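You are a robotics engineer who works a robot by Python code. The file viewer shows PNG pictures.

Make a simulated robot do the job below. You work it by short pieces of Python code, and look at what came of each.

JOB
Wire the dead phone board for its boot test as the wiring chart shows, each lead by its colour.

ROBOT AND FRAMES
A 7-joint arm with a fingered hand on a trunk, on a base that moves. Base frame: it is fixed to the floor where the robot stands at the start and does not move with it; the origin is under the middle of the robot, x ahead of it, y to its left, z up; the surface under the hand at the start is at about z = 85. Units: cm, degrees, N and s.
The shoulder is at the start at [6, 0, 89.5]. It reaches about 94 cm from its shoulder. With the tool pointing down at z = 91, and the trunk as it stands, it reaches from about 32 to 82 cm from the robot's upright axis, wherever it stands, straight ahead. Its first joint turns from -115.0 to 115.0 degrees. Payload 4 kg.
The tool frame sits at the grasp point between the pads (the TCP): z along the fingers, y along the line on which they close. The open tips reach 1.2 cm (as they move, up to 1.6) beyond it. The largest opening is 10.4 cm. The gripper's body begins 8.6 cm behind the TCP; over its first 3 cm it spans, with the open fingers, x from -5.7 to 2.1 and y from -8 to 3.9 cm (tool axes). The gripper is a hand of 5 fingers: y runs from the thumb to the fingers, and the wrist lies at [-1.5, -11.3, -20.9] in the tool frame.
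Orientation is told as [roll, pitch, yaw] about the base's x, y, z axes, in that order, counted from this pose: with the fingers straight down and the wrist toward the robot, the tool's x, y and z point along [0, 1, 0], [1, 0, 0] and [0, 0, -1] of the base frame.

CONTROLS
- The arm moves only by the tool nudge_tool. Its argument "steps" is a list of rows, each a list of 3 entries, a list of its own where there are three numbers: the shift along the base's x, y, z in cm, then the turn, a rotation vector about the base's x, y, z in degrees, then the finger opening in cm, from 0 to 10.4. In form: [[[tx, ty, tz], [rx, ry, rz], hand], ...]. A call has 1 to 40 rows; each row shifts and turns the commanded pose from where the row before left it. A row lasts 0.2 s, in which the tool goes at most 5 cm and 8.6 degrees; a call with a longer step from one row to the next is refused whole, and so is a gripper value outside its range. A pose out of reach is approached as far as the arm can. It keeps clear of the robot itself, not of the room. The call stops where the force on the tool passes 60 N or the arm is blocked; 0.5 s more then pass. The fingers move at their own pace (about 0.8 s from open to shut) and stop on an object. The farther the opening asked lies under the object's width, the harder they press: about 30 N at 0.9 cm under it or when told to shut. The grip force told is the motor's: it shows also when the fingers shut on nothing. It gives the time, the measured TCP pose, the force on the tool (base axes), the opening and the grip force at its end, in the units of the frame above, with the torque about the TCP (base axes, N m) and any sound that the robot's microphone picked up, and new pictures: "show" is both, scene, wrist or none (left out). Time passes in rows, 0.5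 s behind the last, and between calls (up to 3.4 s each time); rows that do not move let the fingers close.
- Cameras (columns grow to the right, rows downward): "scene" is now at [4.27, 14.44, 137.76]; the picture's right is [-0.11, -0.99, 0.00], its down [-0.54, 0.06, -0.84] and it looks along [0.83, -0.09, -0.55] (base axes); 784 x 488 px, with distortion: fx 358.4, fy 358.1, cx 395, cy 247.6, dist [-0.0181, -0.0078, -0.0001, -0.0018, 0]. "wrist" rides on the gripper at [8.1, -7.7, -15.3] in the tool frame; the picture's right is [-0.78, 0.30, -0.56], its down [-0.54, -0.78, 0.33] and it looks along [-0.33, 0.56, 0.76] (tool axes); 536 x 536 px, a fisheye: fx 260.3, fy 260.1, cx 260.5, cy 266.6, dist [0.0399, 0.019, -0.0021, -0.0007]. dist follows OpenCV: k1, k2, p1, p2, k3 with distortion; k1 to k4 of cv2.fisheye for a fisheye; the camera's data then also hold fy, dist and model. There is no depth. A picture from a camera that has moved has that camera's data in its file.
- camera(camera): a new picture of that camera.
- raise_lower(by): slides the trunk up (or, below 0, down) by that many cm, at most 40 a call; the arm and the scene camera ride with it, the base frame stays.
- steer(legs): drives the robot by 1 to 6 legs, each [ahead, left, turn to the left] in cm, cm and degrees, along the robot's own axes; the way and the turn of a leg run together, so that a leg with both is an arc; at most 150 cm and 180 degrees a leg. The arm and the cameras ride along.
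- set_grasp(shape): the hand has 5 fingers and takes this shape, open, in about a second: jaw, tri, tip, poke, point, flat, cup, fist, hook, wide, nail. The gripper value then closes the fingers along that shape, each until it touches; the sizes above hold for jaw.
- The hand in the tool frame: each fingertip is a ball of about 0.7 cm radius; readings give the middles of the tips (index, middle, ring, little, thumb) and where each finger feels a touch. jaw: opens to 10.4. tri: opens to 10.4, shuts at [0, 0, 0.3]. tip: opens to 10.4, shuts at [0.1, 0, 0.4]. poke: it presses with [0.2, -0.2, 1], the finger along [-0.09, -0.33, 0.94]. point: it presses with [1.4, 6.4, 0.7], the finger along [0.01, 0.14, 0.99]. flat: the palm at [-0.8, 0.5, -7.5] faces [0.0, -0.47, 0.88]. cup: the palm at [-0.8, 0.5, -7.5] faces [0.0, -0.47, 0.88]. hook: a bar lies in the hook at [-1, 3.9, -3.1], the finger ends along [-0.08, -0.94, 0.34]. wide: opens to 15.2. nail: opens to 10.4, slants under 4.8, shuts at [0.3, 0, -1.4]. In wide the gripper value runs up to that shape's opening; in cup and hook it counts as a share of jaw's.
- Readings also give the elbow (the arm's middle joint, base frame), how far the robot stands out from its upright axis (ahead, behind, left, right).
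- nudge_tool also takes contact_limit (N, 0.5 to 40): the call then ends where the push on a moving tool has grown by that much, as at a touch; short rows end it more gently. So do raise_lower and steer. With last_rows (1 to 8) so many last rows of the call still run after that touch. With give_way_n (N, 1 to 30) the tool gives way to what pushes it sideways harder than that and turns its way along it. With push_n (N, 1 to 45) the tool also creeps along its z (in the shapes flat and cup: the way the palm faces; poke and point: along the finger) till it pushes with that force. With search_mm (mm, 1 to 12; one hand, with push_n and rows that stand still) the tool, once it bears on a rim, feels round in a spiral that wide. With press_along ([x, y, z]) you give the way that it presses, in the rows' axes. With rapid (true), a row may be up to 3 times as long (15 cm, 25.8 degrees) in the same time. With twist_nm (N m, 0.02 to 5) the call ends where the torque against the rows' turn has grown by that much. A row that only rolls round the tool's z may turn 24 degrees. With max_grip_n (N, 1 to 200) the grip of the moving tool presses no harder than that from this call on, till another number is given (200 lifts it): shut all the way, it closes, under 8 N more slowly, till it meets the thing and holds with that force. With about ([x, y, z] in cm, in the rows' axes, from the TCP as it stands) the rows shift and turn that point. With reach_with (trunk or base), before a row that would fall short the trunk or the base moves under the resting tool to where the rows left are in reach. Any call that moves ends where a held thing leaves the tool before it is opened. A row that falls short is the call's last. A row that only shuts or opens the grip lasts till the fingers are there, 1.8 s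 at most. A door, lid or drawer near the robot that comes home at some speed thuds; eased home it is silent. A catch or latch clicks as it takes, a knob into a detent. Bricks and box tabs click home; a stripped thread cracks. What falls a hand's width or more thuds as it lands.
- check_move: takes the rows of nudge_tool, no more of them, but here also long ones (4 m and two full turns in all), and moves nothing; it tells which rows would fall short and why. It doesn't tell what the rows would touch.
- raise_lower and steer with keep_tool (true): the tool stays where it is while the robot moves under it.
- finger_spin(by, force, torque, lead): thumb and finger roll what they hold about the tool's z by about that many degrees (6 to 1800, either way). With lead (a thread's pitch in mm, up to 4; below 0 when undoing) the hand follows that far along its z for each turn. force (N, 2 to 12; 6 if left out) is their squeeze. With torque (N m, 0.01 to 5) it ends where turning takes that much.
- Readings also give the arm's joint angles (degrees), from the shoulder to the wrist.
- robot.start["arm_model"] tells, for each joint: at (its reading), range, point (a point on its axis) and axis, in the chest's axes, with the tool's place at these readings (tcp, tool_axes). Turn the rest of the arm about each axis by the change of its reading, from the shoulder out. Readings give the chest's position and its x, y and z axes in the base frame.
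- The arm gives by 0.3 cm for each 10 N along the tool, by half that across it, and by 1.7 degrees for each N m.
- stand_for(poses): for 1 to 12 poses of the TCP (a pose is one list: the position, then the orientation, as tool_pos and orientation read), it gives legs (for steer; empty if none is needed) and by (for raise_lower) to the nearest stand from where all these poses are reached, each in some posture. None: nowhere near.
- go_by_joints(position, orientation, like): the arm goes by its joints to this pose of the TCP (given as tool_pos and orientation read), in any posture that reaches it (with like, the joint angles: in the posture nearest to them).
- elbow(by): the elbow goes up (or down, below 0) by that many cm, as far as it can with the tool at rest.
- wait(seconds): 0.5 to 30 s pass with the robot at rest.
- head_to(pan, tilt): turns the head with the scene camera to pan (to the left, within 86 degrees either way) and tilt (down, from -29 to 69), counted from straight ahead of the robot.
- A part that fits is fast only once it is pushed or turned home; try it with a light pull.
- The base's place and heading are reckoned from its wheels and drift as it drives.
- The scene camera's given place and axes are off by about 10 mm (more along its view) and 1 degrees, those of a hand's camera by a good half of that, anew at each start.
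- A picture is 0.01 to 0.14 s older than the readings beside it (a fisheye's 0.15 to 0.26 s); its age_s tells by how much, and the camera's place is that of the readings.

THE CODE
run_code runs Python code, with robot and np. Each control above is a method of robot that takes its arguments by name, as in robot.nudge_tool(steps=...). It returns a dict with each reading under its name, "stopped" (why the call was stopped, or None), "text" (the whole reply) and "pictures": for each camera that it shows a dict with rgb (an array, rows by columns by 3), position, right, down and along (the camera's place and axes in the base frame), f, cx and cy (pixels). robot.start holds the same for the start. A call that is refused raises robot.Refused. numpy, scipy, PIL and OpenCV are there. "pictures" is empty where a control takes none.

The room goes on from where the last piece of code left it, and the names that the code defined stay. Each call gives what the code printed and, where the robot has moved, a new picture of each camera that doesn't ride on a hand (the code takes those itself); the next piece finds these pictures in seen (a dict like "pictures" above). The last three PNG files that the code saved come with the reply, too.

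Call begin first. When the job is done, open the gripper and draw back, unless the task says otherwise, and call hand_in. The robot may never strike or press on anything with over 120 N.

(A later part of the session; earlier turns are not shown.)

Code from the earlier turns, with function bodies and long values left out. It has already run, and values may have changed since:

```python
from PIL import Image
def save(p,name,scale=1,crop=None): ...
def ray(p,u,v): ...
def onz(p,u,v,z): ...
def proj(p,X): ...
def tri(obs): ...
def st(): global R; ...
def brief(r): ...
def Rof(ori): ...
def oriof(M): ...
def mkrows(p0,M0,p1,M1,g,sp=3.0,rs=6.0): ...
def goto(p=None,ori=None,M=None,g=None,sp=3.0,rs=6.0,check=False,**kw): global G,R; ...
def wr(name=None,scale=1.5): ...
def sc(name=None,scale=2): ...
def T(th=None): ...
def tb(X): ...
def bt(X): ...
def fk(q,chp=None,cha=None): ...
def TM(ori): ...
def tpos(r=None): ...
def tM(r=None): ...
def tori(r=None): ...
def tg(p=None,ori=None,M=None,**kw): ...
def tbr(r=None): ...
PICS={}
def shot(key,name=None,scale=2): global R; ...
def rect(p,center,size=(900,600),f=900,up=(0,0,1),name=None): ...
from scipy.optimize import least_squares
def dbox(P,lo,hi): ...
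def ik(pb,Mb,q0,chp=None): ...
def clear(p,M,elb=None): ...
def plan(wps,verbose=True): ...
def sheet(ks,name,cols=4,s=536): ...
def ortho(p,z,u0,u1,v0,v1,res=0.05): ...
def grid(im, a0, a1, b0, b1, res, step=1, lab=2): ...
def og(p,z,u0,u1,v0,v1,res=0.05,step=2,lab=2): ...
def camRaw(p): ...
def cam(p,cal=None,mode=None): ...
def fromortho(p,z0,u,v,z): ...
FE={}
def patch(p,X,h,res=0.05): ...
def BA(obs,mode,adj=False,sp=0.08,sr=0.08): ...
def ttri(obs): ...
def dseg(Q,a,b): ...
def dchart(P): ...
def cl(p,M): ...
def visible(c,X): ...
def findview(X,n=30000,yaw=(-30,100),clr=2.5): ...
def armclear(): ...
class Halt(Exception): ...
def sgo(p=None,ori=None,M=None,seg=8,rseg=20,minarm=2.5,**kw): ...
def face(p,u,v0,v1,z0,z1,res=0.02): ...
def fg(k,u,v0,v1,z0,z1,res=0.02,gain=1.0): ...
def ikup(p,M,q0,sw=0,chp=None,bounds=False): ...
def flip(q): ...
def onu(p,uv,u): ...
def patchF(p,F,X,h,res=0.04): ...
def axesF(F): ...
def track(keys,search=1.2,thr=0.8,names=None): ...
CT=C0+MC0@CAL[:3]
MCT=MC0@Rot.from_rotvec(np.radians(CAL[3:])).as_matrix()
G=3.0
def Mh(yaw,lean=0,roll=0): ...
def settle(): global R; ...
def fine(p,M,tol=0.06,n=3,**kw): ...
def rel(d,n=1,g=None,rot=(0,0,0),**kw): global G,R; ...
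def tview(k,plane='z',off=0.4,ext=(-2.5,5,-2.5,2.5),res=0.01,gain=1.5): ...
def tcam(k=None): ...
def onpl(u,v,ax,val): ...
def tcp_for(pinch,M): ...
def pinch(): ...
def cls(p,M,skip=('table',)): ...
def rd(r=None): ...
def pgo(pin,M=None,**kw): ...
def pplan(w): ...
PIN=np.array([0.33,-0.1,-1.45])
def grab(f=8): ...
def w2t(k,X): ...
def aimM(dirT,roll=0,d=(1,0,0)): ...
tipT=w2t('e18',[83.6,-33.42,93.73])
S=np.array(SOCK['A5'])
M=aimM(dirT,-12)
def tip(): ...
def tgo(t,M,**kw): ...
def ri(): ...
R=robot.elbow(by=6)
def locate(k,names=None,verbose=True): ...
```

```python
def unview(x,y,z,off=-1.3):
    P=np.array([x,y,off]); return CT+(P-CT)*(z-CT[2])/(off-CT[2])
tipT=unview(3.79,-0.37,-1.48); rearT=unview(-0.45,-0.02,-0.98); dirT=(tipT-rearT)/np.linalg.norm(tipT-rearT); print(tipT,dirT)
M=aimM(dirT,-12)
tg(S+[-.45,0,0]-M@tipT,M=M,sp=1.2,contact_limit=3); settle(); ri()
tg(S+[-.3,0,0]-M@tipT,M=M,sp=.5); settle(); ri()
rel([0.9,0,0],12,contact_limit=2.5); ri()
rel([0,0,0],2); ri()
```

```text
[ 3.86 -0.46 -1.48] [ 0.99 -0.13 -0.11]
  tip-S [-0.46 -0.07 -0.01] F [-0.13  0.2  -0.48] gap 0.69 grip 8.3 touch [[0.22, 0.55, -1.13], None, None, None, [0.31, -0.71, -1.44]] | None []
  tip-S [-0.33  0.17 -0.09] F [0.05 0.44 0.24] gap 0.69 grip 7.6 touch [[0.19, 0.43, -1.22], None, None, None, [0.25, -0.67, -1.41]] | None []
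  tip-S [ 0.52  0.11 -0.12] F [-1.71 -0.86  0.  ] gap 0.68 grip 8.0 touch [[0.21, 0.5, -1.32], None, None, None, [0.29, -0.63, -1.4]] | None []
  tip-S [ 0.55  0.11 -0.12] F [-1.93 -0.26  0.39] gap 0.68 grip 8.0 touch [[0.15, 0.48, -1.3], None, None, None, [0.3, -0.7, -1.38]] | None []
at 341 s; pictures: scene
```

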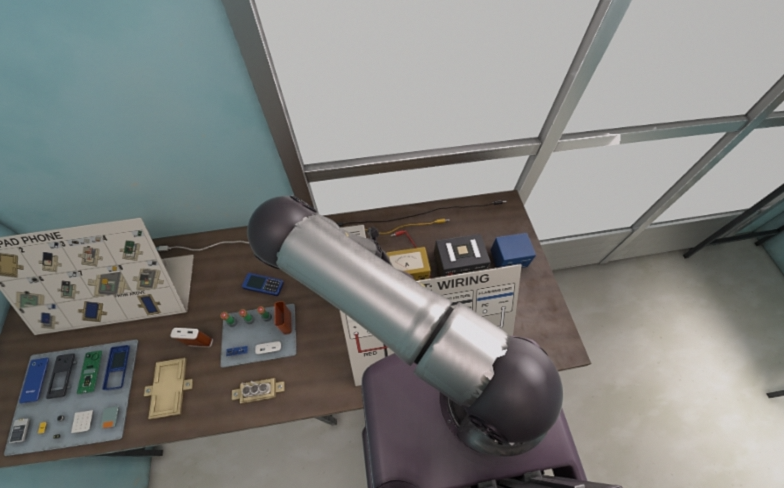

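```python
rel([0,-0.06,0.06],2,max_grip_n=16); ri()
for i in range(5):
    rel([0.3,0,0],3,contact_limit=6); rel([0,0,0],2); ri(); print('     ',R['fingertips'][0],R['fingertips'][4])
    if tb(R['mean force'])[0]<-8: break
shot('e22','w1.png')
Image.fromarray(np.hstack([tview(k,off=-1.3,ext=(-2.5,5,-2,2),gain=1.2) for k in('e21','e22')])).save('t.png')
```

```text
tip-S [ 0.63 -0.12  0.23] F [-2.61 -0.39 -0.5 ] gap 0.68 grip 15.9 touch [[0.21, 0.55, -1.18], None, None, None, [0.27, -0.68, -1.38]] | None []
  tip-S [ 0.85 -0.   -0.05] F [-2.94  0.49 -0.07] gap 0.62 grip 15.8 touch [[0.2, 0.51, -1.24], None, None, None, [0.27, -0.75, -1.33]] | None []
      [0.4, 0.82, -1.39] [0.21, -1.23, -1.59]
  tip-S [ 1.14 -0.13  0.02] F [-5.16  0.11 -0.37] gap 0.61 grip 16.2 touch [[0.21, 0.47, -1.13], None, None, None, [0.24, -0.69, -1.41]] | None []
      [0.4, 0.82, -1.39] [0.17, -1.09, -1.46]
  tip-S [ 1.37 -0.02  0.09] F [-6.64 -0.31 -0.04] gap 0.61 grip 15.8 touch [[0.13, 0.57, -1.25], None, None, None, [0.23, -0.7, -1.39]] | None []
      [0.4, 0.82, -1.39] [0.05, -1.11, -1.49]
  tip-S [1.41 0.05 0.11] F [-10.16  -0.41   0.38] gap 0.55 grip 16.5 touch [[0.19, 0.5, -1.02], None, None, None, [0.16, -0.67, -1.28]] | None []
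      [0.4, 0.82, -1.39] [0.05, -1.11, -1.49]
at 348 s; pictures: scene, w1.png, t.png
```

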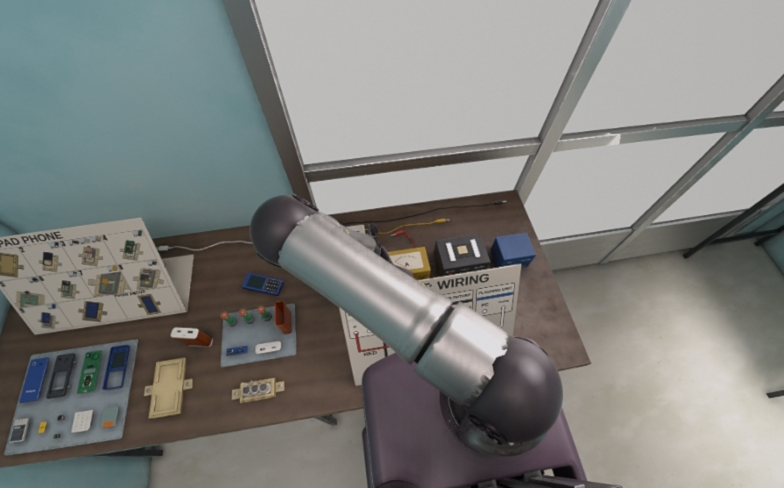

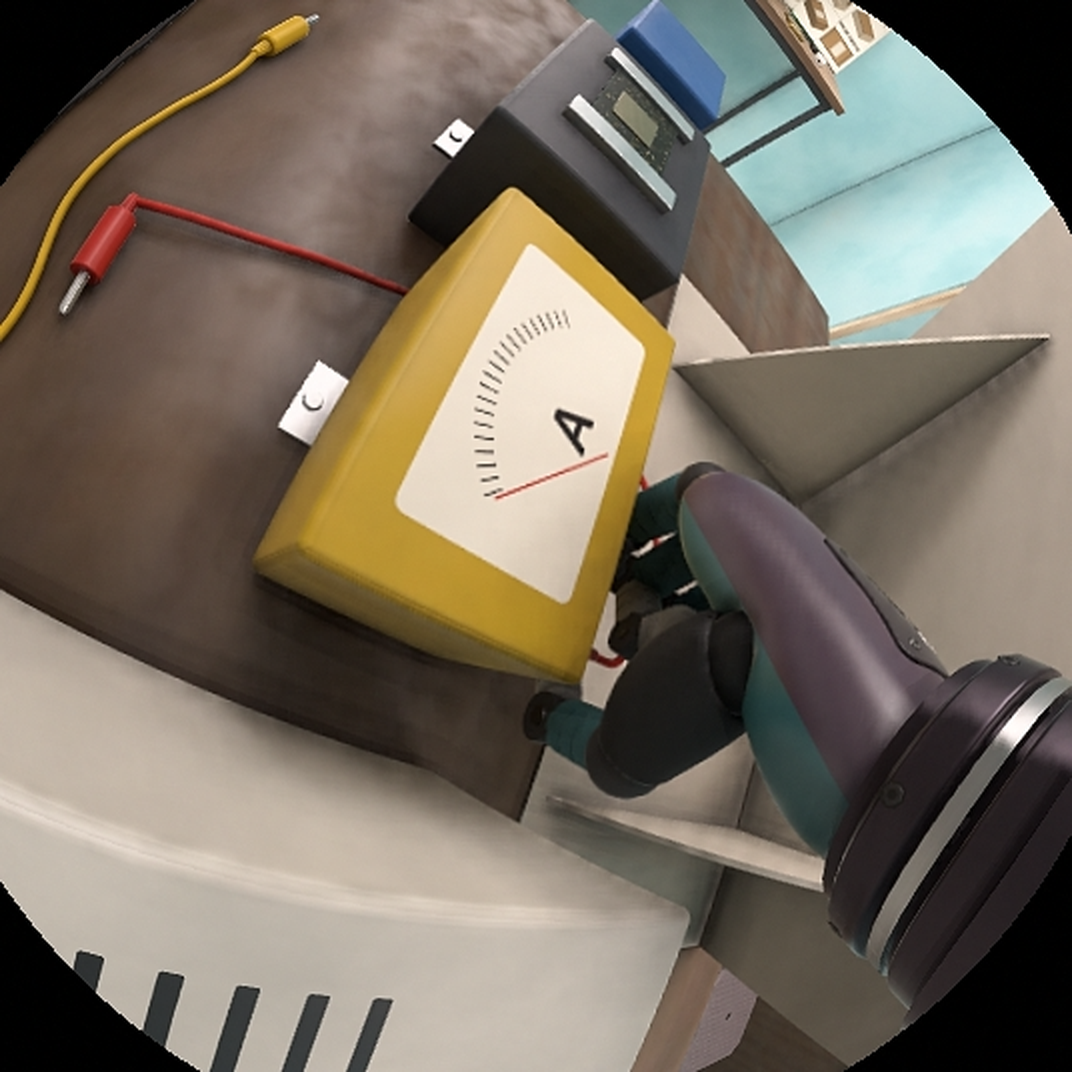

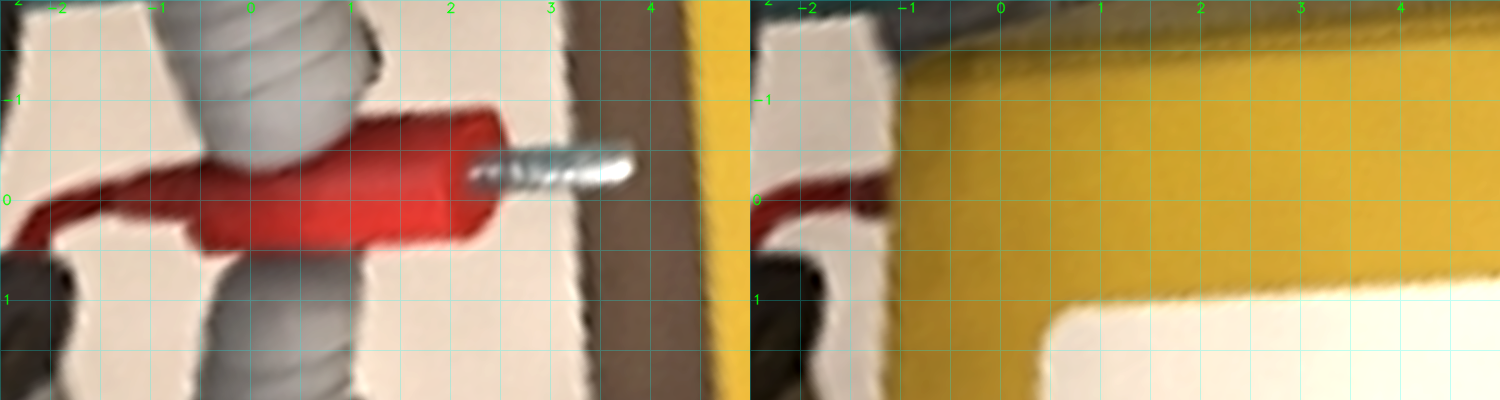

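```python
rel([0,0,0],1,max_grip_n=24)
for i in range(3):
    rel([0.2,0,0],2); rel([0,0,0],2); ri(); print('     ',R['fingertips'][0],R['fingertips'][4],R['torque'])
    if tb(R['mean force'])[0]<-15: break
print(R['text'])
shot('e23')
pt,Mt=locate('e23'); print('vision tip-S',pt+Mt@tipT-S)
Image.fromarray(np.hstack([tview(k,off=-1.3,ext=(-3.5,2,-2,2),gain=1.2) for k in('e21','e22','e23')])).save('t.png')
```

```text
tip-S [ 1.71 -0.12  0.25] F [-8.17 -0.09  0.76] gap 0.53 grip 24.1 touch [[0.18, 0.56, -1.12], None, None, None, [0.17, -0.5, -1.26]] | None []
      [0.4, 0.82, -1.39] [0.07, -1.09, -1.44] [0.03, -0.11, -0.01]
  tip-S [ 1.94 -0.04 -0.02] F [-9.53  0.85  0.37] gap 0.53 grip 24.2 touch [[0.23, 0.51, -1.12], None, None, None, [0.17, -0.57, -1.32]] | None []
      [0.4, 0.82, -1.39] [0.07, -1.09, -1.44] [0.02, -0.12, 0.03]
  tip-S [ 1.96 -0.02 -0.04] F [-12.39   0.58   1.74] gap 0.5 grip 23.9 touch [[0.17, 0.51, -1.12], None, None, None, [0.23, -0.64, -1.29]] | None []
      [0.4, 0.82, -1.39] [0.07, -1.09, -1.44] [0.07, -0.16, -0.02]
time_s: 352.5
tool_pos: [79.83, -8.5, 87.66]
orientation: [-8.0, 10.8, -81.6]
wrist_force: [-13.2, -2.5, 0.8]
mean force: [-12.06, -2.88, 1.74]
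torque: [0.07, -0.16, -0.02]
finger_gap: 0.5
gripper_force: 23.9
shape: nail
fingertips: [[0.4, 0.82, -1.39], [-0.87, -0.17, -5.87], [-2.43, -0.33, -6.51], [-3.73, -0.49, -7.0], [0.07, -1.09, -1.44]]
touch: [[0.17, 0.51, -1.12], -, -, -, [0.23, -0.64, -1.29]]
joint angles: [-44.8, 86.8, -28.1, 89.1, 27.1, 32.6, 104.3]
elbow: [64.75, 4.67, 141.02]
joints allow a turn about the tool's z of: [120.0, -180.0]
trunk travel left (down, up): [-97.2, 1.7]
robot x, y, heading: [41.65, -27.5, 15.3]
stands out: [49.3, 27.6, 32.9, 27.6]
chest position: [41.54, -26.84, 139.17]
chest axes: [[0.964, 0.2659, 0.0], [-0.2659, 0.964, -0.0016], [-0.0004, 0.0016, 1.0]]
head pan, tilt: [-10.0, 59.9]
  loc e23 8 adj [0.15 0.15 0.09] [ 0.36  0.11 -0.27] res 0.2
vision tip-S [2.05 0.16 0.14]
at 353 s; pictures: scene, t.png
```

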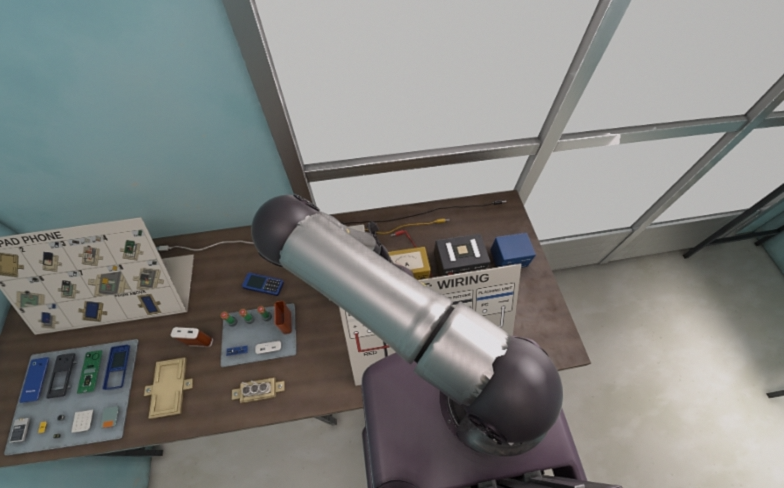

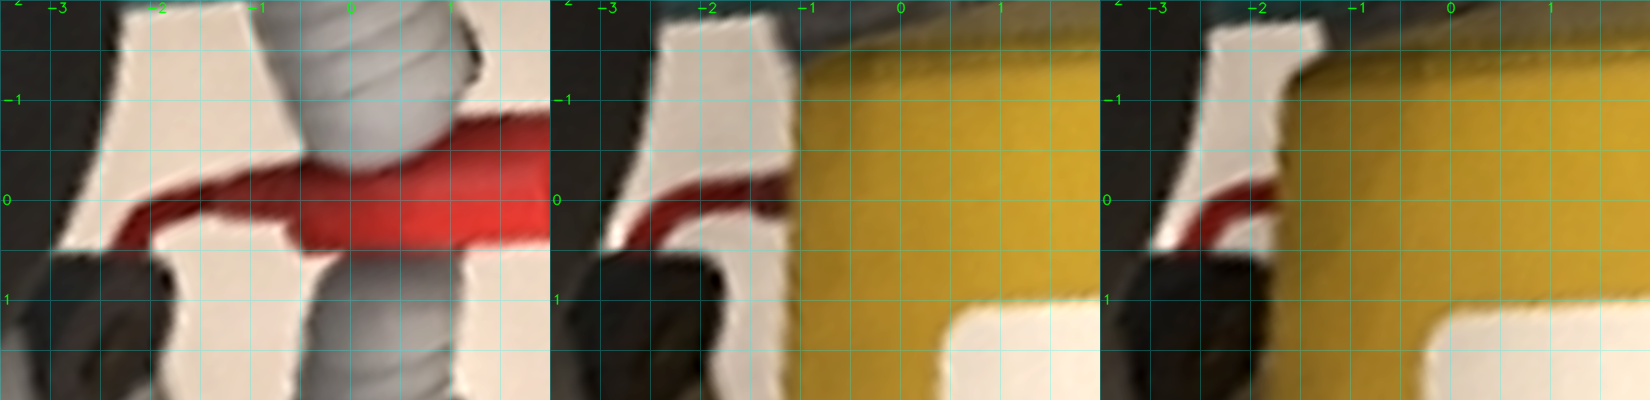

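```python
rel([0.2,0,0],2); rel([0,0,0],2); ri(); print(R['torque'])
rel([-0.3,0,0],2); rel([0,0,0],2); ri()
rel([0,0,0],3,g=2.0,max_grip_n=5); ri()
rel([-0.5,0,0.3],1); rel([0,0,7],5,contact_limit=3); ri()
rel([-0.5,0,0],1)
w=[([76,-31,102],Mh(-80,5,0)),([80,-31,104],Mh(-40,0,0)),([80,-32,103],Mh(-10,0,0))]
pplan(w)
pgo(*w[0]); pgo(*w[1]); pgo(*w[2]); shot('f0','w1.png'); tbr()
locate('f0')
Image.fromarray(og(cam(PICS['f0']),88.7,68,80,-40,-22,0.015,1,1)).save('o.png')
```

```text
tip-S [ 2.03 -0.12 -0.01] F [-15.92   1.28   2.58] gap 0.5 grip 23.8 touch [[0.16, 0.5, -1.14], None, None, None, [0.17, -0.58, -1.28]] | None []
[0.06, -0.24, 0.02]
  tip-S [ 2.03 -0.12  0.01] F [-13.23   1.06   0.7 ] gap 0.5 grip 23.8 touch [[0.18, 0.5, -1.11], None, None, None, [0.24, -0.63, -1.31]] | None []
  tip-S [1.87 0.03 0.03] F [-0.88  0.06 -0.23] gap 2.01 grip 0.1 touch None | None []
  tip-S [ 2.13 -0.07  7.31] F [ 0.11  0.38 -0.1 ] gap 1.99 grip 0.0 touch None | None []
[ 75.57 -31.18 100.58] [ -5.   0. -80.] clear (3.1, 'sup') ikerr 0.0 q [-61.  74. -40. 104.  16.  33. 102.]
[ 79.86 -31.32 102.55] [  0.   0. -40.] clear (4.5, 'chart') ikerr 0.0 q [-59.  69. -40. 115.   1.  -4.  83.]
[ 80.04 -32.34 101.55] [  0.   0. -10.] clear (5.2, 'chart') ikerr 0.0 q [-52.  73. -41. 120. -16. -34.  70.]
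pos [ 80.15 -32.4  101.43] ori [-0.3 -0.2 -9.9] F [-1.14  0.02 -0.1 ] gap 1.99 grip 0.0 q [-50.6, 71.9, -39.7, 120.4, -14.8, -33.5, 68.0] elb [ 60.03 -12.31 150.  ] chz 139.22 stop None
  loc f0 8 adj [0.01 0.03 0.06] [-0.02 -0.01 -0.03] res 0.07
at 371 s; pictures: scene, w1.png, o.png
```

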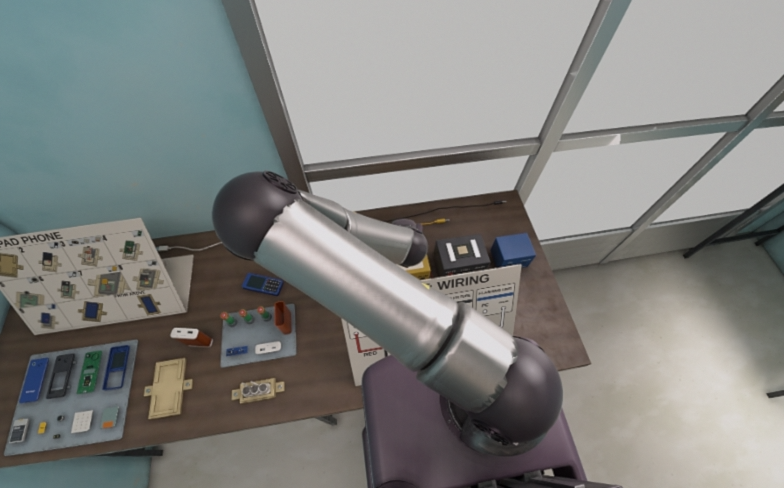

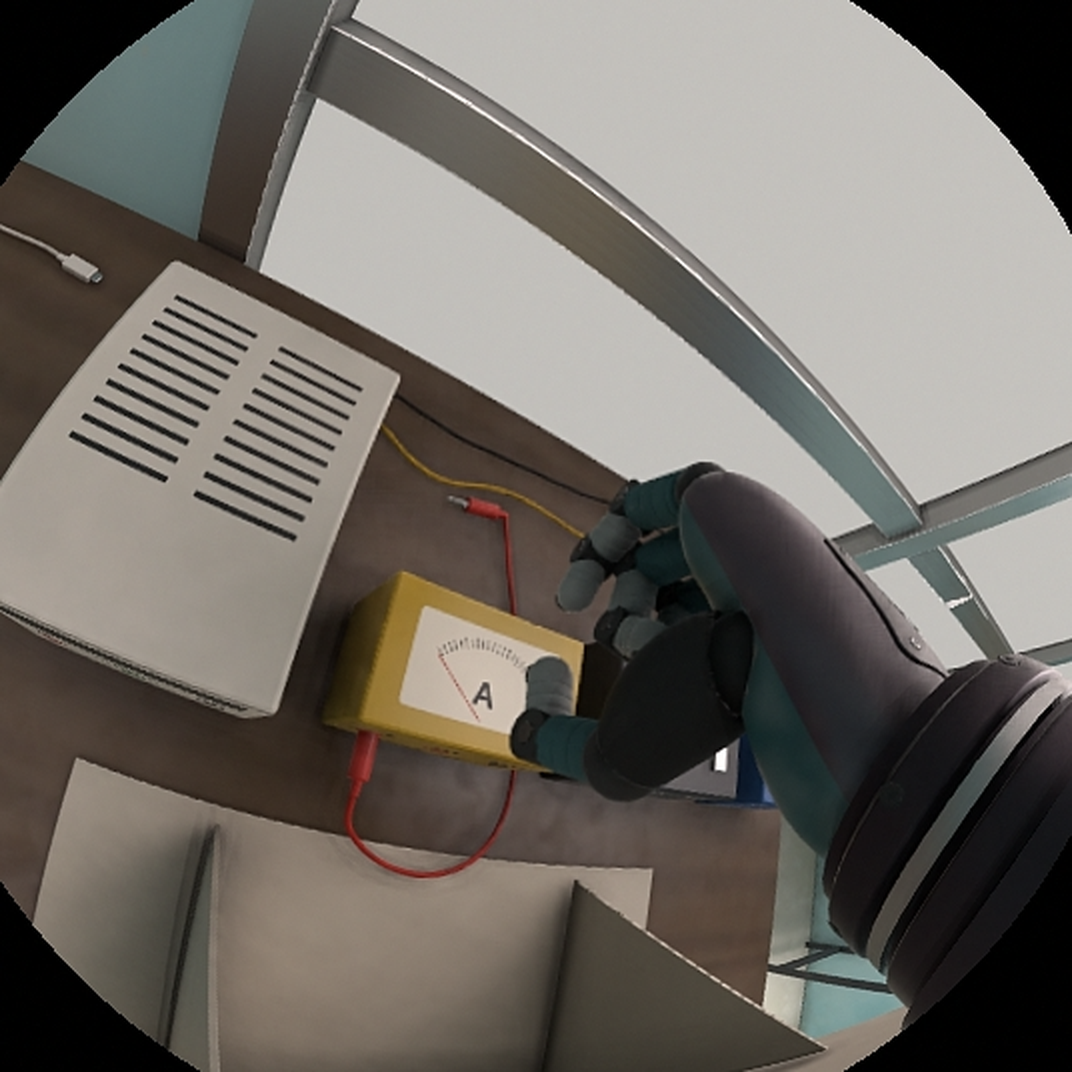

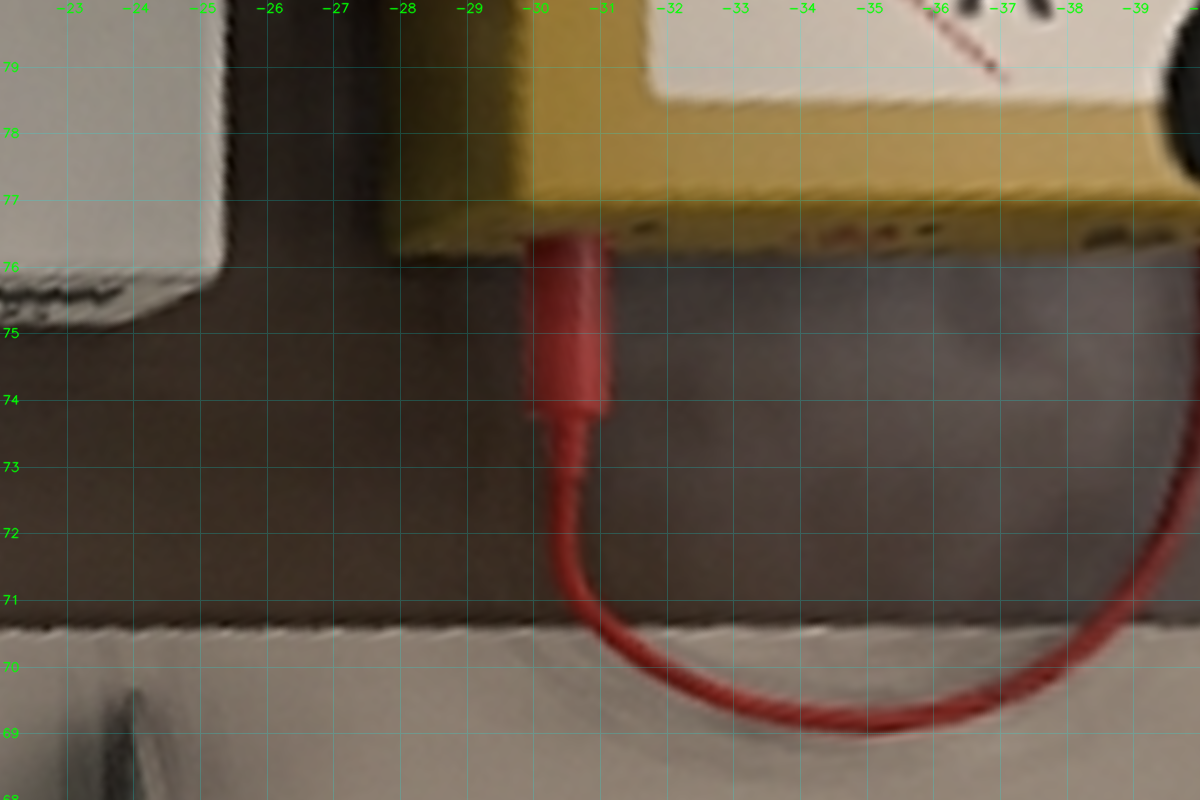

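```python
pgo([90,-35,102],Mh(0,0,0)); R=robot.elbow(by=5); tbr()
pgo([93.5,-36.5,94],Mh(0,0,0),contact_limit=4); shot('f1','w1.png'); locate('f1'); tbr()
Image.fromarray(og(cam(PICS['f1']),85.65,89,100,-42,-27,0.012,1,1)).save('o.png')
```

```text
pos [ 90.32 -35.06 100.51] ori [-0.2 -0.2 -0.1] F [ 0.66 -0.61  0.3 ] gap 1.99 grip 0.0 q [-15.4, 64.1, -15.5, 102.5, -15.7, -23.7, 29.0] elb [ 69.17 -29.73 154.45] chz 139.1 stop None
  loc f1 6 adj [ 0.11  0.08 -0.04] [ 0.14 -0.01  0.09] res 0.08
pos [ 93.41 -36.84  92.43] ori [ 0.4  0.3 -0.1] F [ 0.81 -0.44 -0.5 ] gap 1.99 grip 0.1 q [-10.1, 77.6, -13.2, 87.9, -17.3, -23.0, 29.2] elb [ 72.25 -31.9  146.54] chz 139.1 stop None
at 379 s; pictures: scene, w1.png, o.png
```

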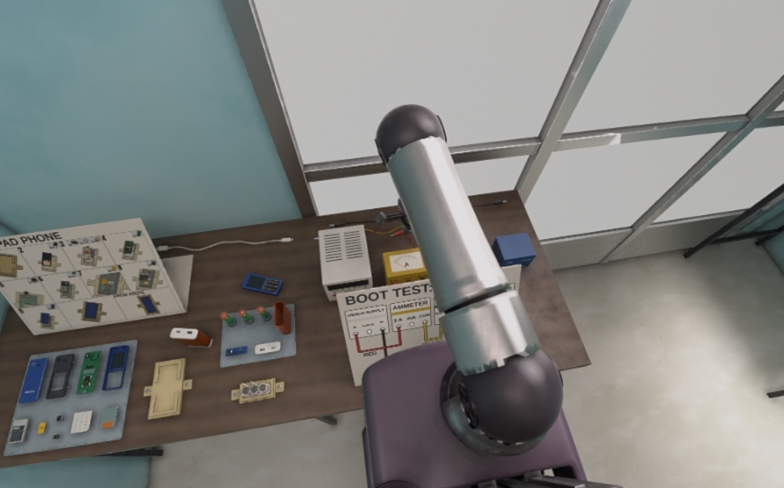

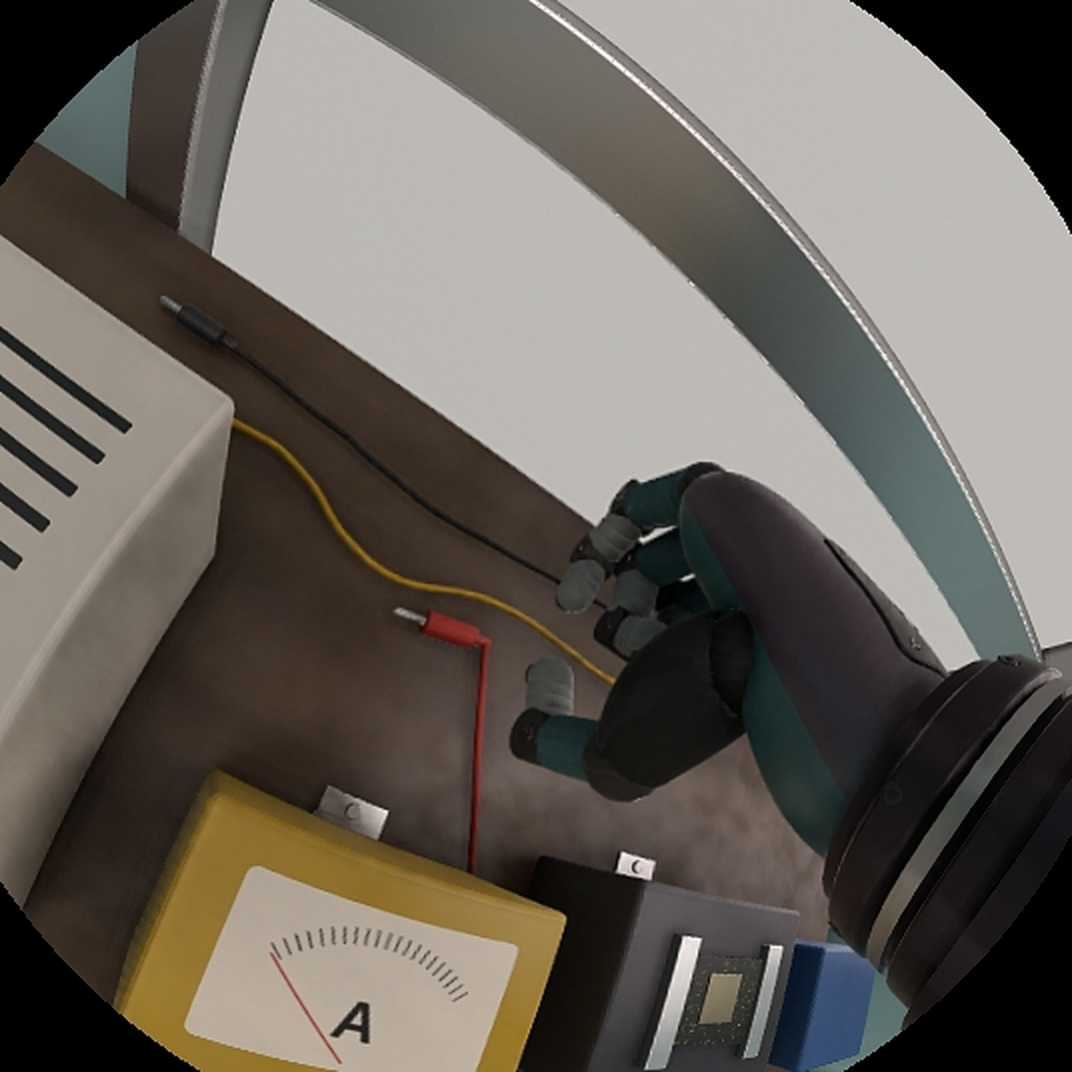

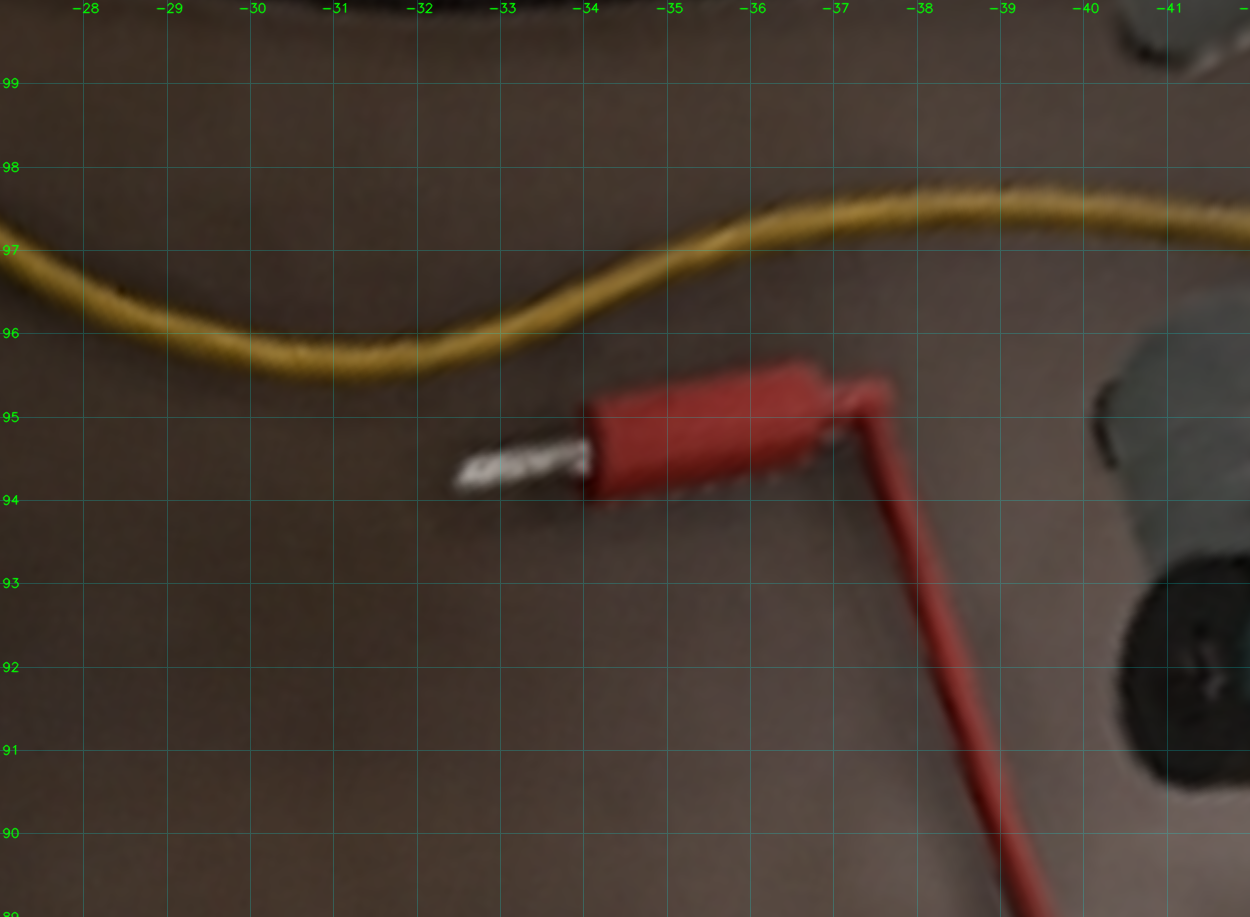

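```python
def pick(front,tipw,z,lean,back=1.9,g=1.9,f=8,key='g',yawoff=0,r=0.58):
    front=np.array(front,float); d=np.array(tipw)-front; d/=np.linalg.norm(d); yaw=np.degrees(np.arctan2(d[1],d[0]))-90+yawoff
    if yaw<-200: yaw+=360
    M=Mh(yaw,lean,0); pn=front-d*back
    print('yaw',round(yaw,1),'pinch',pn,cls(tcp_for([*pn,z+.78],M),M))
    global G; G=g
    pgo([*pn,z+3.2],M,contact_limit=3); settle()
    tg(tcp_for([*pn,z+1.6],M),M=M,sp=.6,contact_limit=3); settle(); rd()
    e=np.r_[pn-pinch()[:2],0]
    rel(e*.7+[0,0,-.2],1)
    grab(f); shot(key+'a'); rel([0,0,1.8],3); shot(key+'b'); rd()
    pt,Mt=locate(key+'a'); c=pt+Mt@PIN
    Image.fromarray(np.hstack([np.vstack([tview(k,off=-1.3,ext=(-2.5,5,-2,2),gain=1.3) for k in(key+'a',key+'b')]),og(cam(PICS[key+'a']),z+r,np.round(c[0])-5,np.round(c[0])+5-1e-6,np.round(c[1])-5,np.round(c[1])+5,0.0125,1,1)])).save('t.png')
pick((94.53,-34.05),(94.28,-32.5),85.05,-4,key='r2')
```

```text
yaw 9.2 pinch [ 94.83 -35.93] {'amm': 3.7}
  pinch [ 94.78 -35.91  86.56] F [ 0.1  -0.2  -0.33] gap 1.99 grip 0.0 tips [0.27, 1.77, -1.42] [0.33, -1.83, -1.56] touch None | None 
  pinch [ 94.97 -35.82  86.06] F [-0.12 -0.07  1.4 ] gap 1.93 grip 0.1 tips [0.27, 1.77, -1.42] [0.33, -1.83, -1.56] touch None | stopped in row 8: the force on the tool changed by as much as was asked; the commanded pose now lies on the row's line, as far along as the tool got 
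  pinch [ 94.97 -35.66  86.04] F [1.68 0.16 3.94] gap 0.69 grip 4.8 tips [0.22, 0.88, -1.43] [0.33, -1.21, -1.58] touch [[0.21, 0.38, -1.16], None, None, None, [0.14, -0.74, -1.17]] | None 
  pinch [ 94.98 -35.66  86.05] F [1.61 0.35 4.13] gap 0.62 grip 8.5 tips [0.22, 0.88, -1.43] [0.25, -1.17, -1.42] touch [[0.09, 0.36, -0.94], None, None, None, [0.2, -0.69, -1.21]] | None 
  pinch [ 95.   -35.79  87.55] F [ 0.2   0.1  -0.11] gap 0.53 grip 8.4 tips [0.23, 0.91, -1.32] [0.25, -1.17, -1.42] touch [[0.09, 0.35, -1.0], None, None, None, [0.24, -0.74, -1.08]] | None 
Traceback (most recent call last):
  File "code58", line 15, in <module>
    pick((94.53,-34.05),(94.28,-32.5),85.05,-4,key='r2')
    ~~~~^^^^^^^^^^^^^^^^^^^^^^^^^^^^^^^^^^^^^^^^^^^^^^^^
  File "code58", line 13, in pick
    pt,Mt=locate(key+'a'); c=pt+Mt@PIN
          ~~~~~~^^^^^^^^^
  File "code52", line 8, in locate
    X=bt(np.array([FE[o[0]]['X'] for o in obs])); uv=np.array([o[2] for o in obs])
  File "code6", line 7, in bt
    def bt(X): return np.array(X,float)@T().T    # table->base
                      ~~~~~~~~~~~~~~~~~^~~~~~
ValueError: matmul: Input operand 1 has a mismatch in its core dimension 0, with gufunc signature (n?,k),(k,m?)->(n?,m?) (size 3 is different from 0)
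at 392 s; pictures: scene
```

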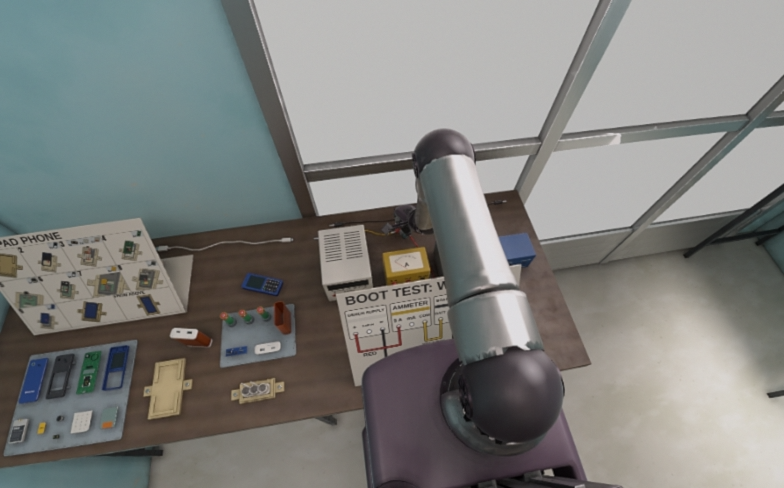

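```python
_loc=locate
def locate(k,names=None,verbose=True):
    try: return _loc(k,names,verbose)
    except ValueError:
        p=PICS[k]; p.pop('adj',None); return tb(p['tp']),T().T@p['tM']
Image.fromarray(np.hstack([tview(k,off=-1.3,ext=(-2.5,5,-2.5,3.5),gain=1.5) for k in('r2a','r2b')])).save('t.png')
save(PICS['r2b'],'w1.png',2)
```

```text
at 392 s; pictures: t.png, w1.png
```

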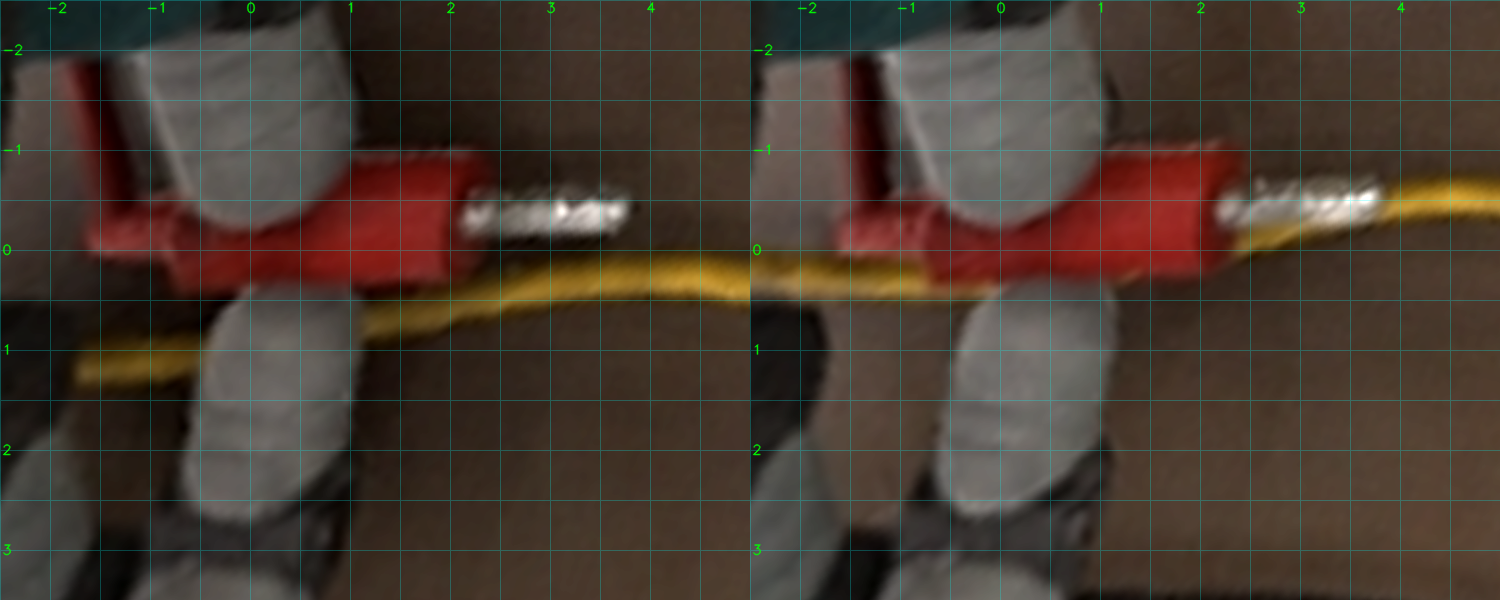

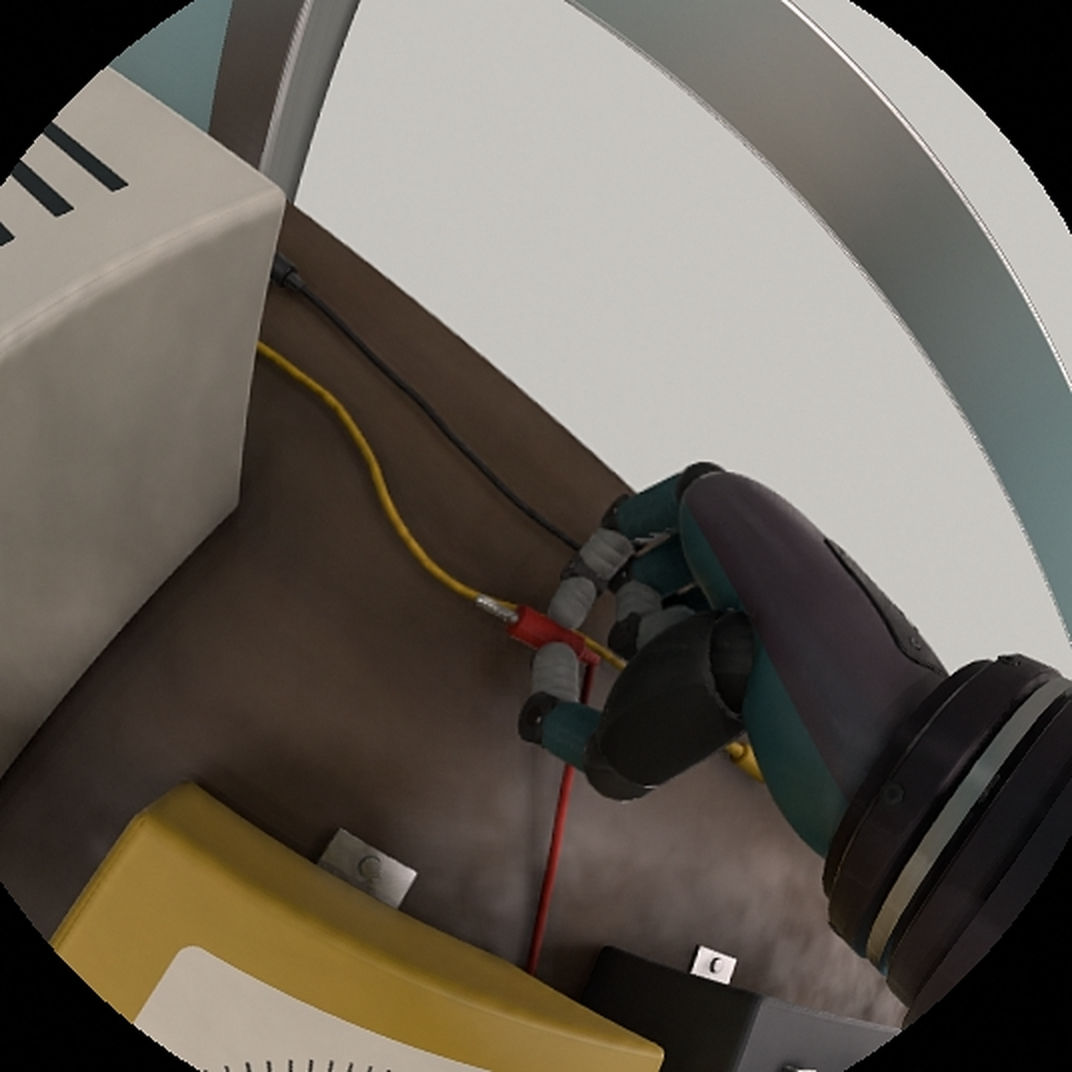

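```python
def place(g=1.9):
    rel([0,0,-2.2],15,contact_limit=2); rd()
    rel([0,0,0],2,max_grip_n=2); rel([0,0,0],3,g=g); rd()
def lookdown(key,z,half=5,res=.0125,name='o.png'):
    shot(key); pt,Mt=locate(key); c=np.round(pt+Mt@PIN)
    Image.fromarray(og(cam(PICS[key]),z,c[0]-half,c[0]+half-1e-6,c[1]-half,c[1]+half,res,1,1)).save(name)
M=Mh(5,-4,0)
pgo([91.3,-36.5,87.3],M,sp=1.0,contact_limit=3)
place(2.0); rel([0,0,1.2],2); lookdown('r2c',85.65)
```

```text
pinch [ 91.17 -36.6   86.02] F [-0.2  1.1  0.6] gap 0.53 grip 8.2 tips [0.23, 0.91, -1.32] [0.25, -1.17, -1.42] touch [[0.06, 0.38, -1.01], None, None, None, [0.17, -0.72, -1.24]] | stopped in row 12: the force on the tool changed by as much as was asked; the commanded pose now lies on the row's line, as far along as the tool got 
  pinch [ 91.24 -36.49  85.99] F [-0.2  -0.02  0.3 ] gap 2.1 grip 0.0 tips [0.28, 1.75, -1.4] [0.34, -1.8, -1.51] touch None | None 
  loc r2c 2 adj [ 0.02  0.   -0.22] [ 0.04 -0.    0.09] res 0.05
at 401 s; pictures: scene, o.png
```

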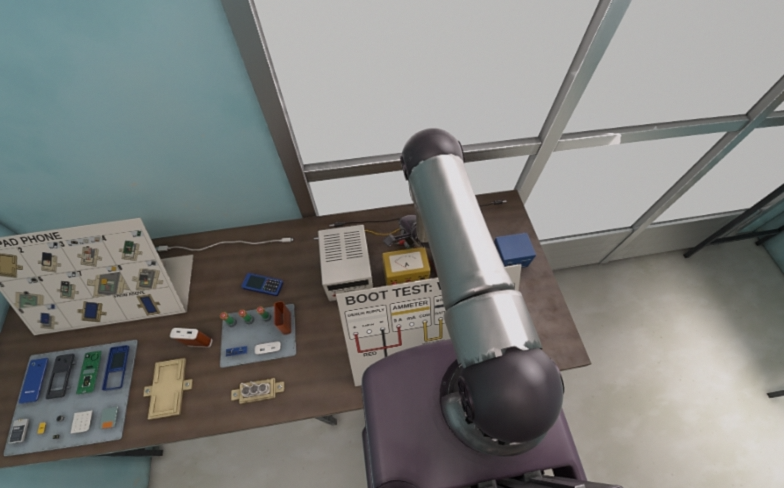

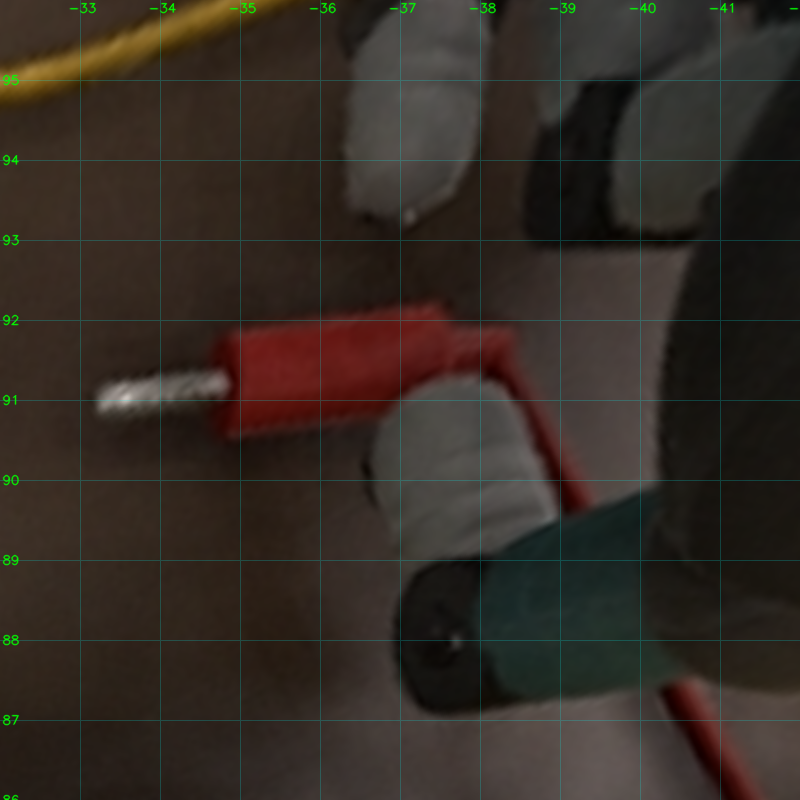

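```python
pick((91.2,-34.8),(91.0,-33.22),85.05,-4,key='r3')
```

```text
yaw 7.2 pinch [ 91.44 -36.68] {'amm': 1.5, 'fix': 2.5}
  pinch [ 91.38 -36.66  86.69] F [-0.04 -0.1  -0.34] gap 1.94 grip 0.0 tips [0.25, 1.64, -1.36] [0.23, -1.73, -1.49] touch None | None 
  pinch [ 91.36 -36.64  85.69] F [-0.01 -0.41  0.2 ] gap 1.94 grip 0.0 tips [0.25, 1.64, -1.36] [0.25, -1.84, -1.45] touch [None, None, None, None, [-0.06, -1.2, -0.63]] | stopped in row 10: the force on the tool changed by as much as was asked; the commanded pose now lies on the row's line, as far along as the tool got 
  pinch [ 91.58 -36.65  85.61] F [ 0.48 -0.36  4.12] gap 0.9 grip 4.8 tips [0.36, 1.05, -1.38] [0.28, -1.25, -1.57] touch [[0.58, 0.87, -1.04], None, None, None, [0.18, -0.71, -1.31]] | None 
  pinch [ 91.58 -36.6   85.6 ] F [ 0.07 -0.26  4.13] gap 0.86 grip 8.4 tips [0.41, 1.02, -1.46] [0.32, -1.17, -1.55] touch [[0.38, 0.81, -1.26], None, None, None, [0.2, -0.69, -1.42]] | None 
  pinch [ 91.39 -36.72  87.18] F [ 0.19  0.14 -0.24] gap 0.79 grip 8.3 tips [0.28, 0.96, -1.38] [0.32, -1.17, -1.55] touch [[0.29, 0.62, -1.36], None, None, None, [0.27, -0.64, -1.41]] | None 
  loc r3a 2 adj [ 0.03  0.07 -0.03] [ 0.01 -0.01  0.17] res 0.07
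at 412 s; pictures: scene, t.png
```

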